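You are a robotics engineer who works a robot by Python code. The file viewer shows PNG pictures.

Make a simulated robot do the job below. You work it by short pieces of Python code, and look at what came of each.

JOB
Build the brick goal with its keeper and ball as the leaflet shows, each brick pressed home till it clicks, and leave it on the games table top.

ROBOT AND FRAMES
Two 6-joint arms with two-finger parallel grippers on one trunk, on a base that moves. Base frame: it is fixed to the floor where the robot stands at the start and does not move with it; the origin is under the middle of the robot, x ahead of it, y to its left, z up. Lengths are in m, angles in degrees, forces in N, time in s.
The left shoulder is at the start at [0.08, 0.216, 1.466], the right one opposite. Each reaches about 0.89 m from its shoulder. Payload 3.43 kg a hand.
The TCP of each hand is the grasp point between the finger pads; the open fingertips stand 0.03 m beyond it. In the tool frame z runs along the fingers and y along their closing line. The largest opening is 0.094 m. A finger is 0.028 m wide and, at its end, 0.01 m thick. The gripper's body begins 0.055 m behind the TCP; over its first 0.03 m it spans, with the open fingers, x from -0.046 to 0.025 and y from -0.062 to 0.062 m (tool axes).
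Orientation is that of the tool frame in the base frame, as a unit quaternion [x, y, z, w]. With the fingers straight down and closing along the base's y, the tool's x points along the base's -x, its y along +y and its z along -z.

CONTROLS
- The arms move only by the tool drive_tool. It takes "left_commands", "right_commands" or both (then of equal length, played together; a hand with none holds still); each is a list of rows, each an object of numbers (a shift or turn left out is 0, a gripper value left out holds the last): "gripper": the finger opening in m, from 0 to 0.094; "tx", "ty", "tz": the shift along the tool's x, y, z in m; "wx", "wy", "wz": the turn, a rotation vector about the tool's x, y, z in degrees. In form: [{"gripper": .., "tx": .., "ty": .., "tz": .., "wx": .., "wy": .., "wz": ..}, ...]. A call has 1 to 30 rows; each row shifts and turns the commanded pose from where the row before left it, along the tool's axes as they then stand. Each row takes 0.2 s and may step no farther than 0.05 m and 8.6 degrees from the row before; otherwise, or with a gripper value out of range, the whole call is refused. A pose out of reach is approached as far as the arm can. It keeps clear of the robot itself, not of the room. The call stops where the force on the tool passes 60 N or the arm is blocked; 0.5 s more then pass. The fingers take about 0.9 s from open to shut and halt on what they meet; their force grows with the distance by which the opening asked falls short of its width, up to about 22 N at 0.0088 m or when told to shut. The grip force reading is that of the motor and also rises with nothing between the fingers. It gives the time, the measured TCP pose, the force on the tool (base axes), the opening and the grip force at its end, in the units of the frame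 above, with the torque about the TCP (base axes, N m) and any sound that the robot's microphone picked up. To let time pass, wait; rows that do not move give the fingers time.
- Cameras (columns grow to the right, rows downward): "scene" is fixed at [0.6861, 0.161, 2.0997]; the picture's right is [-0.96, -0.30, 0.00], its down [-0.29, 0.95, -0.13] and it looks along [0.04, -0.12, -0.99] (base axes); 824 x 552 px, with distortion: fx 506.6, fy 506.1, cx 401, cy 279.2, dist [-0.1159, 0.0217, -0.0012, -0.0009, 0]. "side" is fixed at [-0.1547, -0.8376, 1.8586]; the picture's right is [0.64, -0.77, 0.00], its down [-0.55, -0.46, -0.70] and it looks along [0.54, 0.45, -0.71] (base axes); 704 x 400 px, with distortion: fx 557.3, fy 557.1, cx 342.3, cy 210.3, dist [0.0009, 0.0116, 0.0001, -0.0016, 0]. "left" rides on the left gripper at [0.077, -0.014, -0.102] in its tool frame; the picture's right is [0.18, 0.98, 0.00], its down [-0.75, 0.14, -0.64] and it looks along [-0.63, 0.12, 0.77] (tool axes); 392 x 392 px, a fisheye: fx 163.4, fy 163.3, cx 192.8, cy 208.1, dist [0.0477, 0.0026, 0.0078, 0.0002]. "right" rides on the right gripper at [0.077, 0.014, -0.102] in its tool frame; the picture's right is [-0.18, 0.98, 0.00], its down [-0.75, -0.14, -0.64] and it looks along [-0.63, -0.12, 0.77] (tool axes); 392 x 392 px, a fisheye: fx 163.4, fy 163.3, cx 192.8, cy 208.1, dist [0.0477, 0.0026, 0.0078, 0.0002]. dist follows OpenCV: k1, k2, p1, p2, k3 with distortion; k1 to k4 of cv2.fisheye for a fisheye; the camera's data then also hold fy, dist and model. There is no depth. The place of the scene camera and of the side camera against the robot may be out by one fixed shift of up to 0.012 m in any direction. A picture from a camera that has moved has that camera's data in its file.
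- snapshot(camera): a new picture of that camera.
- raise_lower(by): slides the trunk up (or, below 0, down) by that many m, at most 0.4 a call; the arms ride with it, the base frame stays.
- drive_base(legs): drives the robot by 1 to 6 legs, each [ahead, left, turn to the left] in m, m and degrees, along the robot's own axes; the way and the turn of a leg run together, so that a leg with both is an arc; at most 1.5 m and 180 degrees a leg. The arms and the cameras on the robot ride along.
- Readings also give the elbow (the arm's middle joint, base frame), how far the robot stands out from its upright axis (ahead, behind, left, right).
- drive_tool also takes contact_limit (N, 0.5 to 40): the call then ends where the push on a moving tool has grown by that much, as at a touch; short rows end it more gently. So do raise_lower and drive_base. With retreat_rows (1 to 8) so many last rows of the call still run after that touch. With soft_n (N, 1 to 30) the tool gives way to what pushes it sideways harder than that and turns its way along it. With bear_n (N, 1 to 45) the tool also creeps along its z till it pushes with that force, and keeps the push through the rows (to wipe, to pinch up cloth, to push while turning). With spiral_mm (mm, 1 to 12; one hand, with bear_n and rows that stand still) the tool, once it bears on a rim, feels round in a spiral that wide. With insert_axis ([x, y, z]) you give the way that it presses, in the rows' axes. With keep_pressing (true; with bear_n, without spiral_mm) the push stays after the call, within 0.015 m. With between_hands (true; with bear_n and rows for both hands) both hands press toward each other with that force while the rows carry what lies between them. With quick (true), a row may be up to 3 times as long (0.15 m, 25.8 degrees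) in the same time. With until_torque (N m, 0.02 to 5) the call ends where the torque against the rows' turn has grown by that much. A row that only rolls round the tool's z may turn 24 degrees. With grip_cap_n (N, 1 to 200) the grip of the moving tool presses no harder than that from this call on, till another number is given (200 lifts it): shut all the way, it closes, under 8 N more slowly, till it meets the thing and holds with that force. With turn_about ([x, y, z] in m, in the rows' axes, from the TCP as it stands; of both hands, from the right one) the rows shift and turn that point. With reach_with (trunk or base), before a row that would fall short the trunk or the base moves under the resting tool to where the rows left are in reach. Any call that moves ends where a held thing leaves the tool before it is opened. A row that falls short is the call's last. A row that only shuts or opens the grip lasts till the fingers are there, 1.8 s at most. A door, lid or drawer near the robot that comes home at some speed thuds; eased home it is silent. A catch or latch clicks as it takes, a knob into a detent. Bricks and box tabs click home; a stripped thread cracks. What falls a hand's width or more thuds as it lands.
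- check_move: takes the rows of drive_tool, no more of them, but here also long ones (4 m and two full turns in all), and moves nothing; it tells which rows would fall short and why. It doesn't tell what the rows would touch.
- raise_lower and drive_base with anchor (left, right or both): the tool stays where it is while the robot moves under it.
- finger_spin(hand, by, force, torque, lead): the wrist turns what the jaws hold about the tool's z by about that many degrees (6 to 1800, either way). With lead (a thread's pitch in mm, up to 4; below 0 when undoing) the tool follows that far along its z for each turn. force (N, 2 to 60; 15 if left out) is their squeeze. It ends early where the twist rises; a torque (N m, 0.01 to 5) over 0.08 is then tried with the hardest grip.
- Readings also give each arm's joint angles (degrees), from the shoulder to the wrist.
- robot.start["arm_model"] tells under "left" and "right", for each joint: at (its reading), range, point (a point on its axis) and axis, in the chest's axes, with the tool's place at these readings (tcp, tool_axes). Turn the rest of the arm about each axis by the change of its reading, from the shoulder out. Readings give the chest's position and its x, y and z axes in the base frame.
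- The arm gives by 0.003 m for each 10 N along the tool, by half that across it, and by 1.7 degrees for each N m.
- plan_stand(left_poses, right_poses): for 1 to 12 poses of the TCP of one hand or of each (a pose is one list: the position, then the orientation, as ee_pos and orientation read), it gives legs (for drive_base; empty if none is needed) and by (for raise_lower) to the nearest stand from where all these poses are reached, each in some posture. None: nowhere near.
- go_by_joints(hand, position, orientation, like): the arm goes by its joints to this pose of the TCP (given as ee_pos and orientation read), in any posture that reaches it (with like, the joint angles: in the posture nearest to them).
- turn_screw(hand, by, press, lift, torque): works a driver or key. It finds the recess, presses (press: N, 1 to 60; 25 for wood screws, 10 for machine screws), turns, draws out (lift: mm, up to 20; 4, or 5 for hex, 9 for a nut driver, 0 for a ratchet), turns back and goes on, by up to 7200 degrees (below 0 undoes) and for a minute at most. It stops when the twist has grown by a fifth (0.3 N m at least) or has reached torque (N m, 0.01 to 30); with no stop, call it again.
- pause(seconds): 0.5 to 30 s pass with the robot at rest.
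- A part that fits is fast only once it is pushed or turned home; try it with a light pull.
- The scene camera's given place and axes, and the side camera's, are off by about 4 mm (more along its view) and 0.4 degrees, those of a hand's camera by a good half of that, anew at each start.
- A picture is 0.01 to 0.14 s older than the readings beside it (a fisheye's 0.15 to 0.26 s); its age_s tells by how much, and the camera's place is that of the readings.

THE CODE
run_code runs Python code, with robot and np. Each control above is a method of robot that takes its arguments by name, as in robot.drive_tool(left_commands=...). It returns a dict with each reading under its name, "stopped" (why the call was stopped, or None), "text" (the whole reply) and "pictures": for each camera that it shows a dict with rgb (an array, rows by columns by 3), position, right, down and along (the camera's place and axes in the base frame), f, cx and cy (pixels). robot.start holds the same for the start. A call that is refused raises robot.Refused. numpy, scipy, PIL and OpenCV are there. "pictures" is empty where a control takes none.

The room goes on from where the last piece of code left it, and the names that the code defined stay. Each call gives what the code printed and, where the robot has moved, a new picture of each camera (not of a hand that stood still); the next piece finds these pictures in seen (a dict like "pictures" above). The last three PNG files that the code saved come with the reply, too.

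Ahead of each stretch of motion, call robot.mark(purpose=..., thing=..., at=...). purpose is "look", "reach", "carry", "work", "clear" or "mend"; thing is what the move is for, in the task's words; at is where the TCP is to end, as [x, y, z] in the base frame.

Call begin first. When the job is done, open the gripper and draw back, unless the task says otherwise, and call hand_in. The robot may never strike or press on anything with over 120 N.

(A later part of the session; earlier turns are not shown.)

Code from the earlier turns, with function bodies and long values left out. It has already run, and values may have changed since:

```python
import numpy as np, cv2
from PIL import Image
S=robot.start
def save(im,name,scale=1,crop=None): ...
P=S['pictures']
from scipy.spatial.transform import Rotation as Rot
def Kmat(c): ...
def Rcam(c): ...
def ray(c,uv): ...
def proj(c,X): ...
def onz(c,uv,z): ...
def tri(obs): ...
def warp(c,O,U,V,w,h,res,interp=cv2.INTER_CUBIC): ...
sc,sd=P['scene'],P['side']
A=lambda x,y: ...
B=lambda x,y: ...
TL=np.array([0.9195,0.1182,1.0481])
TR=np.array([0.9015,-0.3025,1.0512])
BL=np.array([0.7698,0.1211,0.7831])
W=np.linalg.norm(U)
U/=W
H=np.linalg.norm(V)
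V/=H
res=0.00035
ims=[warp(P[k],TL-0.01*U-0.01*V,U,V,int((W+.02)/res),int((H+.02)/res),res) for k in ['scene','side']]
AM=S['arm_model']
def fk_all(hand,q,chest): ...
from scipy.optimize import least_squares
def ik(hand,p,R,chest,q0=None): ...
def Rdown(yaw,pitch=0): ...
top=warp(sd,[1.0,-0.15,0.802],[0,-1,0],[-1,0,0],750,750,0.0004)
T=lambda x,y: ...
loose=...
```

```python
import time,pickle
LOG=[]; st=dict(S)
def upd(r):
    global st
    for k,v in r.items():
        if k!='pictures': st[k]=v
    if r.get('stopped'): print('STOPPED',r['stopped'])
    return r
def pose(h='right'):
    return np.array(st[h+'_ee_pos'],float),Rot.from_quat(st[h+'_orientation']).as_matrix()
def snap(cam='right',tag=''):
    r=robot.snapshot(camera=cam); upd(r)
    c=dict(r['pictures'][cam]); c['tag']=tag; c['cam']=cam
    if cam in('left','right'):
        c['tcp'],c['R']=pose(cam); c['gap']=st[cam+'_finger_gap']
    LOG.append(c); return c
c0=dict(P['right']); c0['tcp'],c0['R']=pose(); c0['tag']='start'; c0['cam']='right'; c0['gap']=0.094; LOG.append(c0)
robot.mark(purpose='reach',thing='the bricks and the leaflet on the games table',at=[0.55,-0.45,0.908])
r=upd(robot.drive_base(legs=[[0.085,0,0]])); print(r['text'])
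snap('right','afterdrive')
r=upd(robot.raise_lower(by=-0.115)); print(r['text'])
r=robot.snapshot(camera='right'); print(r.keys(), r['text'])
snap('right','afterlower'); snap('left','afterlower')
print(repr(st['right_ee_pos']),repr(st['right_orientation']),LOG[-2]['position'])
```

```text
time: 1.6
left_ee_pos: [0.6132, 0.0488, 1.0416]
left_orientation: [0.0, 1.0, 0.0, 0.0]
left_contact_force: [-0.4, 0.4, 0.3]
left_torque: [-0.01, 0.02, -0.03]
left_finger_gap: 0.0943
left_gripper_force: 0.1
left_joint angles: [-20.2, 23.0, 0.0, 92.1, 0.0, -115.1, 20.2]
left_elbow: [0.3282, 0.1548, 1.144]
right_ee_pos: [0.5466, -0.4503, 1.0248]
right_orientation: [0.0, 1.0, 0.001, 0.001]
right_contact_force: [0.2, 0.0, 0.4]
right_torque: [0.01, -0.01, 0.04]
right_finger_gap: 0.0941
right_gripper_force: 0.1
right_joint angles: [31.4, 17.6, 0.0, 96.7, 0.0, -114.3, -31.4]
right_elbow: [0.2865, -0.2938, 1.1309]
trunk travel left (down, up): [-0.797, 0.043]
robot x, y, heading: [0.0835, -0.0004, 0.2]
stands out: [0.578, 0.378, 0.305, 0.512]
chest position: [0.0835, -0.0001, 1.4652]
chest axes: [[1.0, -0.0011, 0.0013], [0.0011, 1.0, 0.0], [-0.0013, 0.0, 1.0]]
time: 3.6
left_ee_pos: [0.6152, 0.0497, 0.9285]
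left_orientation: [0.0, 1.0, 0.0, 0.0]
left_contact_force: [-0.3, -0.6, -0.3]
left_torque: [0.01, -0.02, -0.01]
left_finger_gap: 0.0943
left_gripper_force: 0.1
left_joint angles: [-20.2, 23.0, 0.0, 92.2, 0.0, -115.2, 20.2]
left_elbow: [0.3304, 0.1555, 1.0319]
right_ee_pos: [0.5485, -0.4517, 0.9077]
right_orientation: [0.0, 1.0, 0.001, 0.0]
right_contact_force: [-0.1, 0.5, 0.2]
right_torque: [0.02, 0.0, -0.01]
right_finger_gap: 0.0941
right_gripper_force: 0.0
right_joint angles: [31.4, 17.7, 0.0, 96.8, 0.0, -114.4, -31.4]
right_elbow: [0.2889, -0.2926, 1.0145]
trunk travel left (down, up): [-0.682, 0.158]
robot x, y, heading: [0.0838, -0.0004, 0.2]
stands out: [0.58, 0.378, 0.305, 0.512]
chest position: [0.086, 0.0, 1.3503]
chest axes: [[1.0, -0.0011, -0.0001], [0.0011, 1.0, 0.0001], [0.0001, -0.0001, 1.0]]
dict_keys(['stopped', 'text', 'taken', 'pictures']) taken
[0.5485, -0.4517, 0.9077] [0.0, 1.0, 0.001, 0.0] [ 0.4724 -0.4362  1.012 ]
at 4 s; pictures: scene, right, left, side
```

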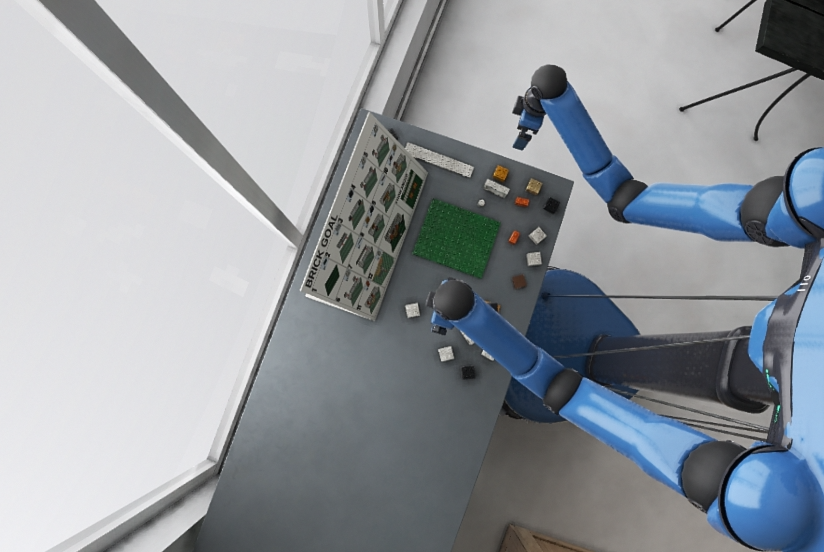

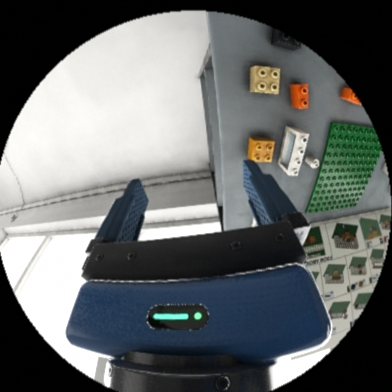

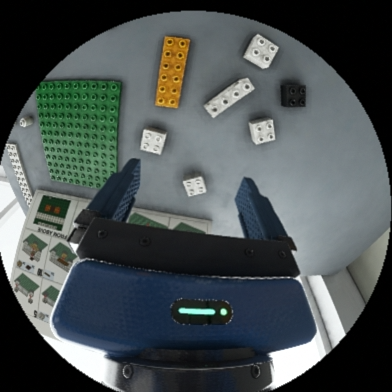

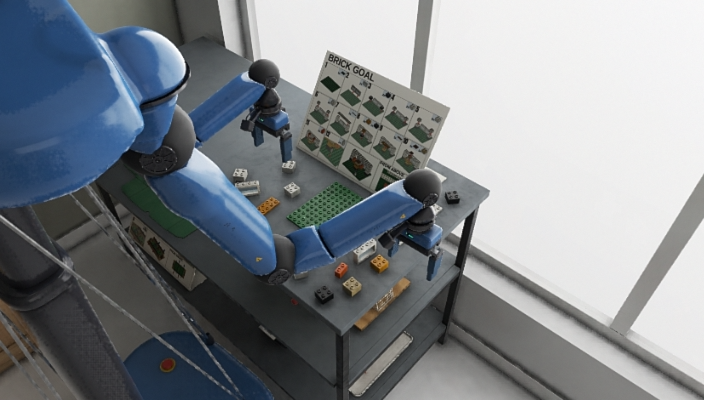

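```python
from scipy.spatial.transform import Slerp
CMD={'right':[np.array([0.5485,-0.4505,0.9085]),Rdown(0)],'left':[np.array([0.6145,0.0498,0.9275]),Rdown(0)]}
def curve(pts,rad=0.03):
    pts=[np.array(p,float) for p in pts]; out=[pts[0]]
    for i in range(1,len(pts)-1):
        a,b,c=pts[i-1],pts[i],pts[i+1]
        la,lc=np.linalg.norm(a-b),np.linalg.norm(c-b)
        if la<1e-6 or lc<1e-6: continue
        ra=min(rad,la*(0.5 if i>1 else 0.6)); rc=min(rad,lc*(0.5 if i<len(pts)-2 else 0.6))
        s=b+(a-b)/la*ra; e=b+(c-b)/lc*rc
        for t in np.linspace(0,1,12): out.append((1-t)**2*s+2*t*(1-t)*b+t*t*e)
    out.append(pts[-1]); out=np.array(out)
    s=np.r_[0,np.cumsum(np.linalg.norm(np.diff(out,axis=0),axis=1))]
    return out,s
def prof(n,ramp=2):
    k=np.arange(n)+.5; v=np.minimum(1,np.minimum(k,n-k)/ramp+.05); return np.cumsum(v)/v.sum()
def plan(h,pts,R1=None,step=0.036,astep=7.0,rad=0.04,rwin=(0,1),n=None,ramp=2,start=None):
    p0,R0=CMD[h] if start is None else start
    R1=R0 if R1 is None else R1
    C,s=curve([p0]+list(pts),rad); L=s[-1]
    rv=Rot.from_matrix(R0.T@R1).as_rotvec(); ang=np.degrees(np.linalg.norm(rv))
    N=n or 1
    while True:
        f=prof(N,ramp); g=np.clip((f-rwin[0])/(rwin[1]-rwin[0]),0,1)
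        if n or (np.diff(np.r_[0,f]).max()*L<=step and np.diff(np.r_[0,g]).max()*ang<=astep): break
        N+=1
    return [(np.array([np.interp(fi*L,s,C[:,j]) for j in range(3)]) if L>1e-9 else p0.copy(),R0@Rot.from_rotvec(rv*gi).as_matrix()) for fi,gi in zip(f,g)]
def torows(h,poses,grip=None,start=None):
    p,R=CMD[h] if start is None else start; rows=[]
    for i,(q,Q) in enumerate(poses):
        t=R.T@(q-p); w=Rot.from_matrix(R.T@Q).as_rotvec(degrees=True)
        row=dict(tx=float(t[0]),ty=float(t[1]),tz=float(t[2]),wx=float(w[0]),wy=float(w[1]),wz=float(w[2]))
        if grip is not None:
            g=grip.get(i) if isinstance(grip,dict) else (grip if i==0 else None)
            if g is not None: row['gripper']=float(g)
        rows.append(row); p,R=q,Q
    return rows
def status(h='right'):
    p,R=pose(h); e=Rot.from_matrix(R@CMD[h][1].T).as_rotvec(degrees=True)
    print(f"t={st['time']} pos",p,'err mm',((p-CMD[h][0])*1000).round(1),'deg',e.round(2),'F',st[h+'_contact_force'],'T',st[h+'_torque'],'gap',st[h+'_finger_gap'],'grip',st[h+'_gripper_force'],'q',st[h+'_joint angles'],'chest',st['chest position'])
def extra(r):
    skip=('time','left_','right_','trunk travel','robot x','stands out','chest ')
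    t=[l for l in r['text'].split('\n') if not l.startswith(skip)]
    if t: print('  >>',' | '.join(t))
def run(poses,grip=None,h='right',**kw):
    r=upd(robot.drive_tool(**{h+'_commands':torows(h,poses,grip)},**kw))
    CMD[h]=[poses[-1][0].copy(),poses[-1][1].copy()]
    extra(r); status(h); return r
def chk(poses,h='right'):
    r=robot.check_move(**{h+'_commands':torows(h,poses)}); print(len(poses),'rows:',r['text'])
NL=np.cross(V,U)
def lookpose(u,v,d=0.15,a=8):
    R=np.stack([V,-U,-NL],1)@Rot.from_euler('y',-a,degrees=True).as_matrix()
    cam=TL+u*U+v*V+d*NL
    return cam-R@np.array([0.077,0.014,-0.102]),R
p1,R1=lookpose(0.315,0.245); print(p1,R1)
pr=plan('right',[[0.62,-0.33,0.95],p1],R1,rad=0.1)
pl=plan('left',[[0.58,0.2,1.0],[0.52,0.44,1.05]],Rdown(20,35),n=len(pr),rad=0.1)
chk(pr);chk(pl,'left')
ch=np.array([0.085,0,1.3505])
for p,R in pr:
    q,e=ik('right',p,R,ch); cam=p+R@[0.077,0.014,-0.102]
    print(p,q.round(),round(e,1),'tipdist',round(min((p+R@[0.014,s,0.03]-TL)@NL for s in(-.06,.06)),3),'cam',cam)
q,e=ik('left',*pl[-1],ch);print(q,e,fk_all('left',q,ch)[2][3])
print([round(np.linalg.norm([r['tx'],r['ty'],r['tz']]),3) for r in torows('left',pl)])
```

```text
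[ 0.7775 -0.2058  0.9453] [[-0.3658  0.0427  0.9297]
 [ 0.0088  0.9991 -0.0425]
 [-0.9307 -0.0074 -0.3658]]
12 rows: every row is in reach
12 rows: left hand would fall short: row 2, 3, 4 (row 2: joint 5 at its end (1 is at the shoulder); short by 0.035 m and 3.0 degrees; another posture of the arm reaches the last pose; with reach_with the robot looks for a place from which the rows are in reach)
[ 0.5534 -0.4422  0.9114] [  31.   17.    0.   98.    1. -113.  -30.] 0.0 tipdist 0.222 cam [ 0.4729 -0.428   1.0106]
[ 0.5666 -0.42    0.919 ] [  28.   15.    0.  103.    4. -111.  -27.] 0.0 tipdist 0.213 cam [ 0.4772 -0.4053  1.0102]
[ 0.5833 -0.3923  0.9284] [  25.   12.    0.  107.    6. -106.  -23.] 0.0 tipdist 0.2 cam [ 0.4839 -0.3771  1.0085]
[ 0.6019 -0.3654  0.9362] [  22.   10.    0.  110.    7. -100.  -19.] 0.0 tipdist 0.186 cam [ 0.4938 -0.3496  1.004 ]
[ 0.6227 -0.3396  0.9419] [ 18.   8.   0. 112.   8. -93. -15.] 0.0 tipdist 0.168 cam [ 0.5075 -0.3233  0.9966]
[ 0.6455 -0.3151  0.9457] [ 15.   7.   0. 112.   7. -85. -12.] 0.0 tipdist 0.148 cam [ 0.5248 -0.2983  0.9865]
[ 0.6699 -0.2921  0.9475] [ 11.   6.   0. 110.   6. -76.  -9.] 0.0 tipdist 0.126 cam [ 0.5453 -0.2747  0.9739]
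[ 0.6957 -0.2704  0.9477] [  7.   6.   0. 107.   4. -66.  -6.] 0.0 tipdist 0.103 cam [ 0.5689 -0.2526  0.9592]
[ 0.722  -0.2495  0.947 ] [  4.   7.   0. 103.   2. -55.  -3.] 0.0 tipdist 0.078 cam [ 0.5948 -0.2313  0.9435]
[ 0.7485 -0.2287  0.9462] [  1.   8.   0.  97.  -2. -44.   2.] 0.0 tipdist 0.054 cam [ 0.6226 -0.2101  0.9278]
[ 0.7696 -0.212   0.9456] [ -2.  10.   0.  92.  -7. -35.   7.] 0.0 tipdist 0.035 cam [ 0.646  -0.1931  0.9154]
[ 0.7775 -0.2058  0.9453] [ -3.  11.   0.  89.  -9. -32.   9.] 0.0 tipdist 0.028 cam [ 0.6551 -0.1868  0.9109]
[  36.918     6.4158    0.      134.4983   10.0367 -106.8658  -11.0573] 6.96054559424995e-12 [0.2265 0.2622 0.9947]
[np.float64(0.012), np.float64(0.033), np.float64(0.041), np.float64(0.041), np.float64(0.041), np.float64(0.041), np.float64(0.041), np.float64(0.041), np.float64(0.041), np.float64(0.041), np.float64(0.033), np.float64(0.012)]
at 4 s; pictures: scene, side
```

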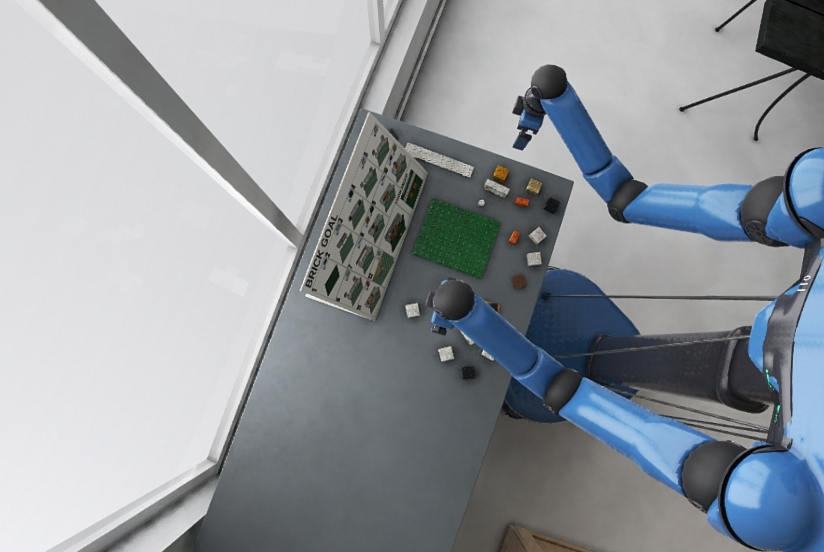

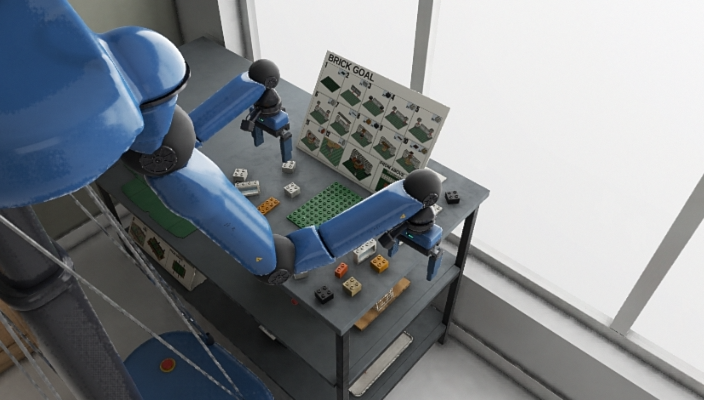

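```python
pl=plan('left',[[0.60,0.2,0.965],[0.53,0.44,1.05]],Rdown(20,38),n=len(pr),rad=0.1,rwin=(0,0.7))
chk(pl,'left')
r=robot.check_move(left_commands=torows('left',pl))
if 'every row' in r['text']:
    robot.mark(purpose='look',thing='the leaflet',at=p1.tolist())
    r=upd(robot.drive_tool(right_commands=torows('right',pr),left_commands=torows('left',pl)))
    CMD['right']=list(pr[-1]);CMD['left']=list(pl[-1]); extra(r); status(); status('left')
    c=snap('right','leaf1')
    res=0.00022
    Image.fromarray(warp(c,TL+0.15*U+0.10*V,U,V,1300,1000,res)).save('a.png')
```

```text
12 rows: every row is in reach
  >> left joints allow a turn about the tool's z of: [160.0, -180.0] | right joints allow a turn about the tool's z of: [160.0, -180.0]
t=6.5 pos [ 0.7759 -0.2067  0.9457] err mm [-1.6 -0.9  0.4] deg [ 0.26 -0.03 -0.16] F [-0.2, 0.0, 0.0] T [0.0, -0.03, 0.03] gap 0.0941 grip 0.1 q [-2.7, 10.4, 0.0, 89.7, -9.0, -31.9, 9.4] chest [0.0862, -0.0001, 1.3503]
t=6.5 pos [0.5292 0.4395 1.0501] err mm [-0.8 -0.5  0.1] deg [ 0.15  0.35 -0.07] F [-1.0, -0.1, -0.4] T [-0.02, 0.01, 0.02] gap 0.0943 grip 0.1 q [36.4, 5.6, 0.0, 134.1, 10.1, -102.7, -11.0] chest [0.0862, -0.0001, 1.3503]
at 6 s; pictures: scene, right, left, side, a.png
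```

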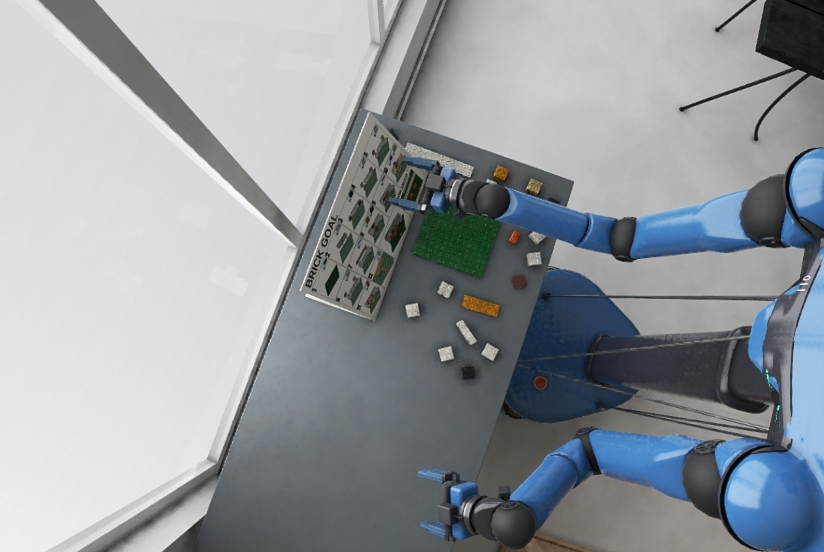

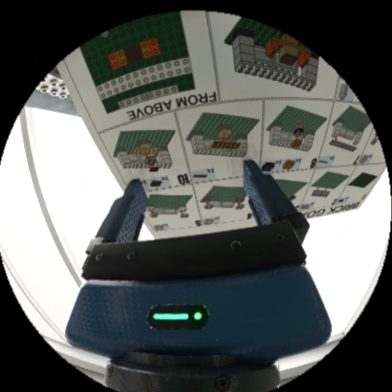

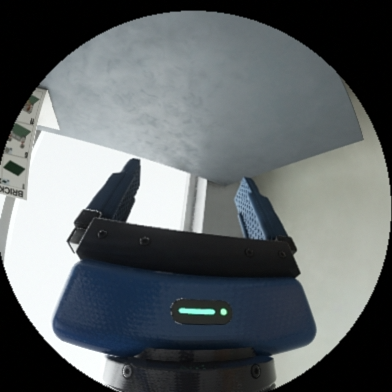

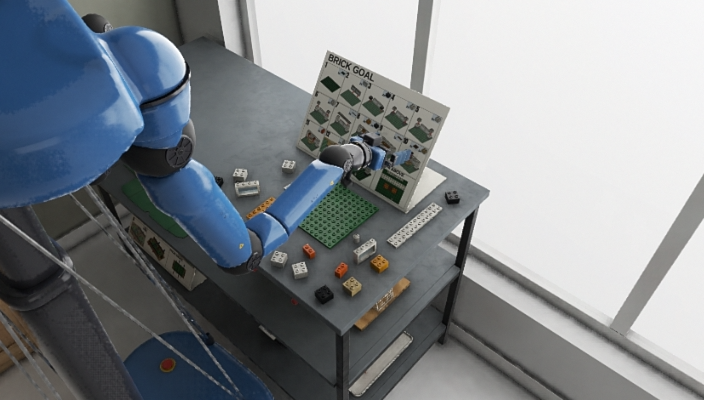

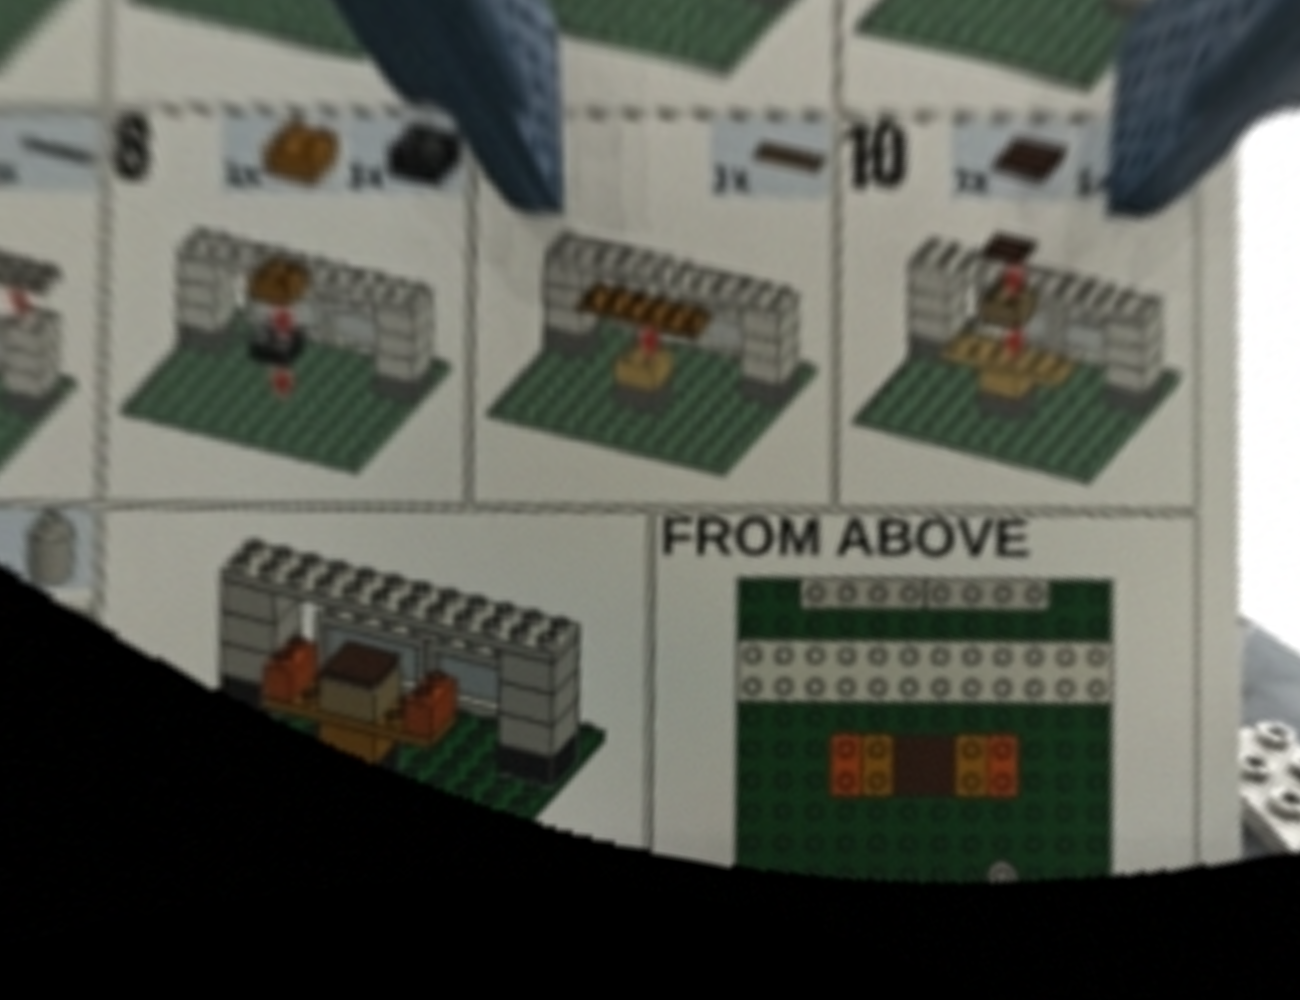

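```python
Image.fromarray(warp(c,TL-0.0*U+0.02*V,U,V,1400,950,0.0003)).save('a.png')
def toolcam(c):
    t=dict(c); R=c['R']
    t['position']=np.array([0.077,0.014,-0.102]); 
    for k in('right','down','along'): t[k]=R.T@c[k]
    return t
for l in LOG:
    if l['cam']=='right': print(l['tag'],l['R'].T@(l['position']-l['tcp']),l['R'].T@l['right'],l['R'].T@l['down'],l['R'].T@l['along'])
t=toolcam(LOG[2])
im=warp(t,[0.014,-0.09,-0.07],[0,1,0],[0,0,1],1200,750,0.00015)
im=(255*(im/255.)**0.55).astype(np.uint8)
for y in np.arange(-0.08,0.09,0.01):
    x=int((y+0.09)/0.00015); cv2.line(im,(x,735),(x,750),(255,0,0),1); cv2.putText(im,str(int(round(y*1000))),(x-12,730),0,0.45,(255,0,0))
for z in np.arange(-0.06,0.04,0.01):
    y=int((z+0.07)/0.00015); cv2.line(im,(0,y),(15,y),(255,0,0),1); cv2.putText(im,str(int(round(z*1000))),(18,y+4),0,0.45,(255,0,0))
Image.fromarray(im).save('b.png')
save(seen['scene']['rgb'],'c.png',10,(380,140,480,230))
```

```text
start [ 0.0775  0.0152 -0.1021] [-0.1865  0.9824  0.0016] [-0.7531 -0.1419 -0.6424] [-0.6309 -0.1209  0.7664]
afterdrive [ 0.0764  0.0155 -0.1009] [-0.1848  0.9828  0.0016] [-0.7541 -0.1407 -0.6416] [-0.6303 -0.1198  0.7671]
afterlower [ 0.0761  0.0157 -0.1043] [-0.1854  0.9827  0.003 ] [-0.7539 -0.1403 -0.6419] [-0.6302 -0.1213  0.7669]
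leaf1 [ 0.0776  0.015  -0.101 ] [-0.1844  0.9828 -0.002 ] [-0.7541 -0.1428 -0.6409] [-0.6303 -0.1167  0.7676]
at 6 s; pictures: a.png, b.png, c.png
```

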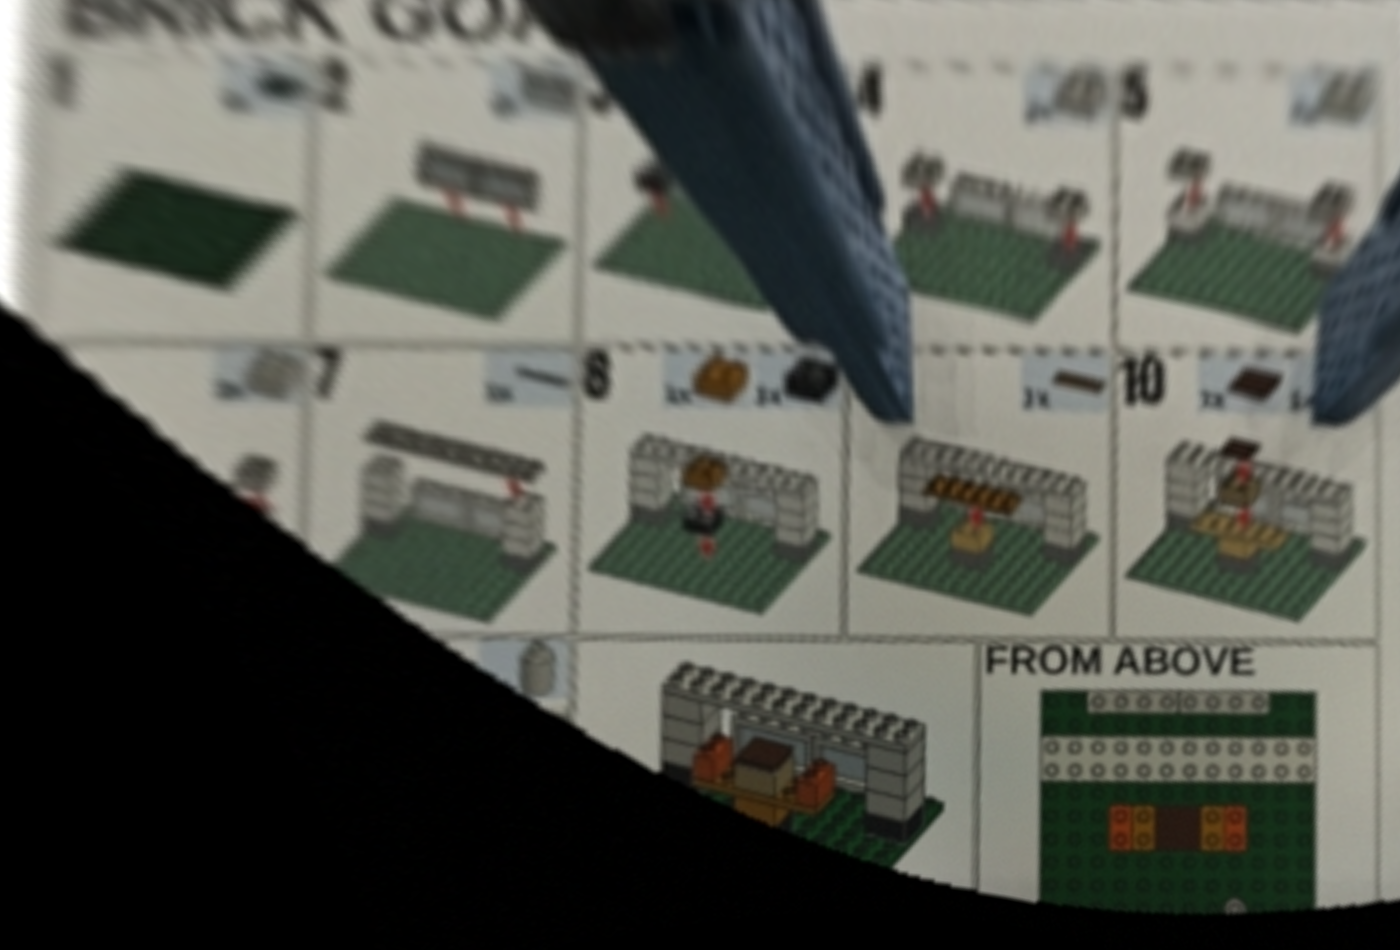

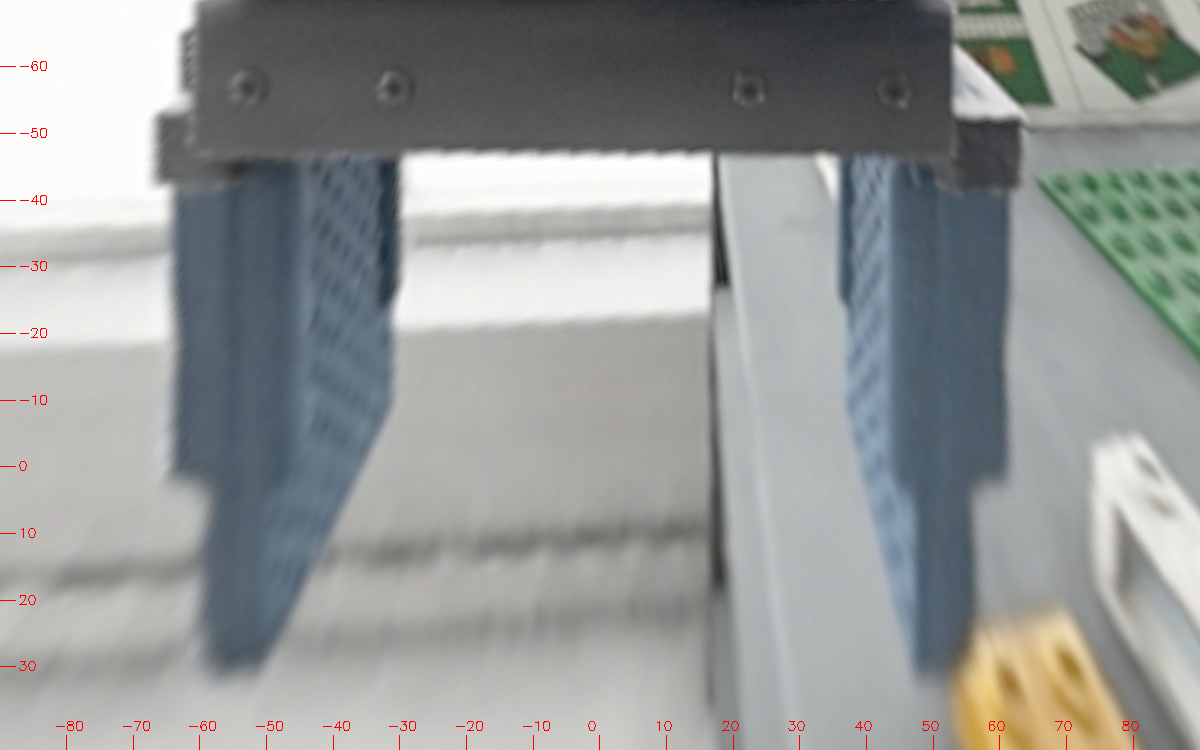

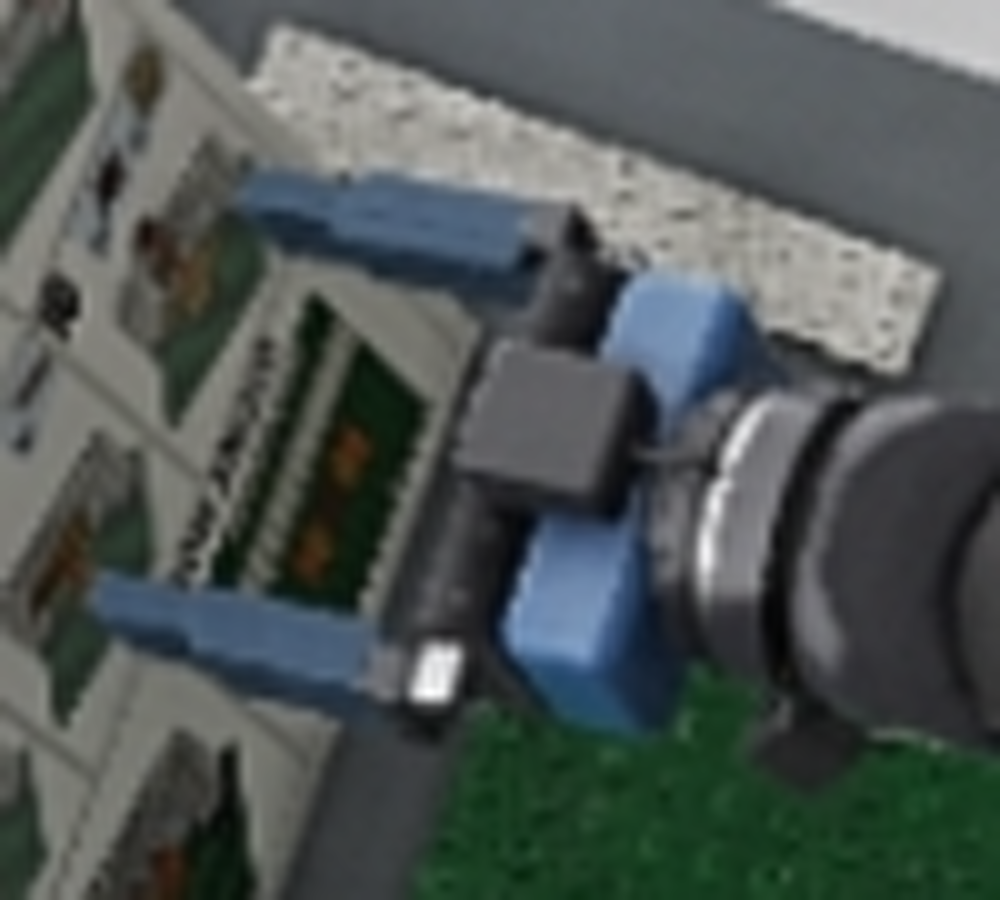

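```python
import subprocess, os
print(os.cpu_count())
save(LOG[2]['rgb'],'a.png',8,(235,50,392,200))
save(LOG[3]['rgb'],'b.png',8,(30,25,190,190))
save(LOG[3]['rgb'],'c.png',9,(180,25,320,155))
```

```text
2
at 6 s; pictures: a.png, b.png, c.png
```

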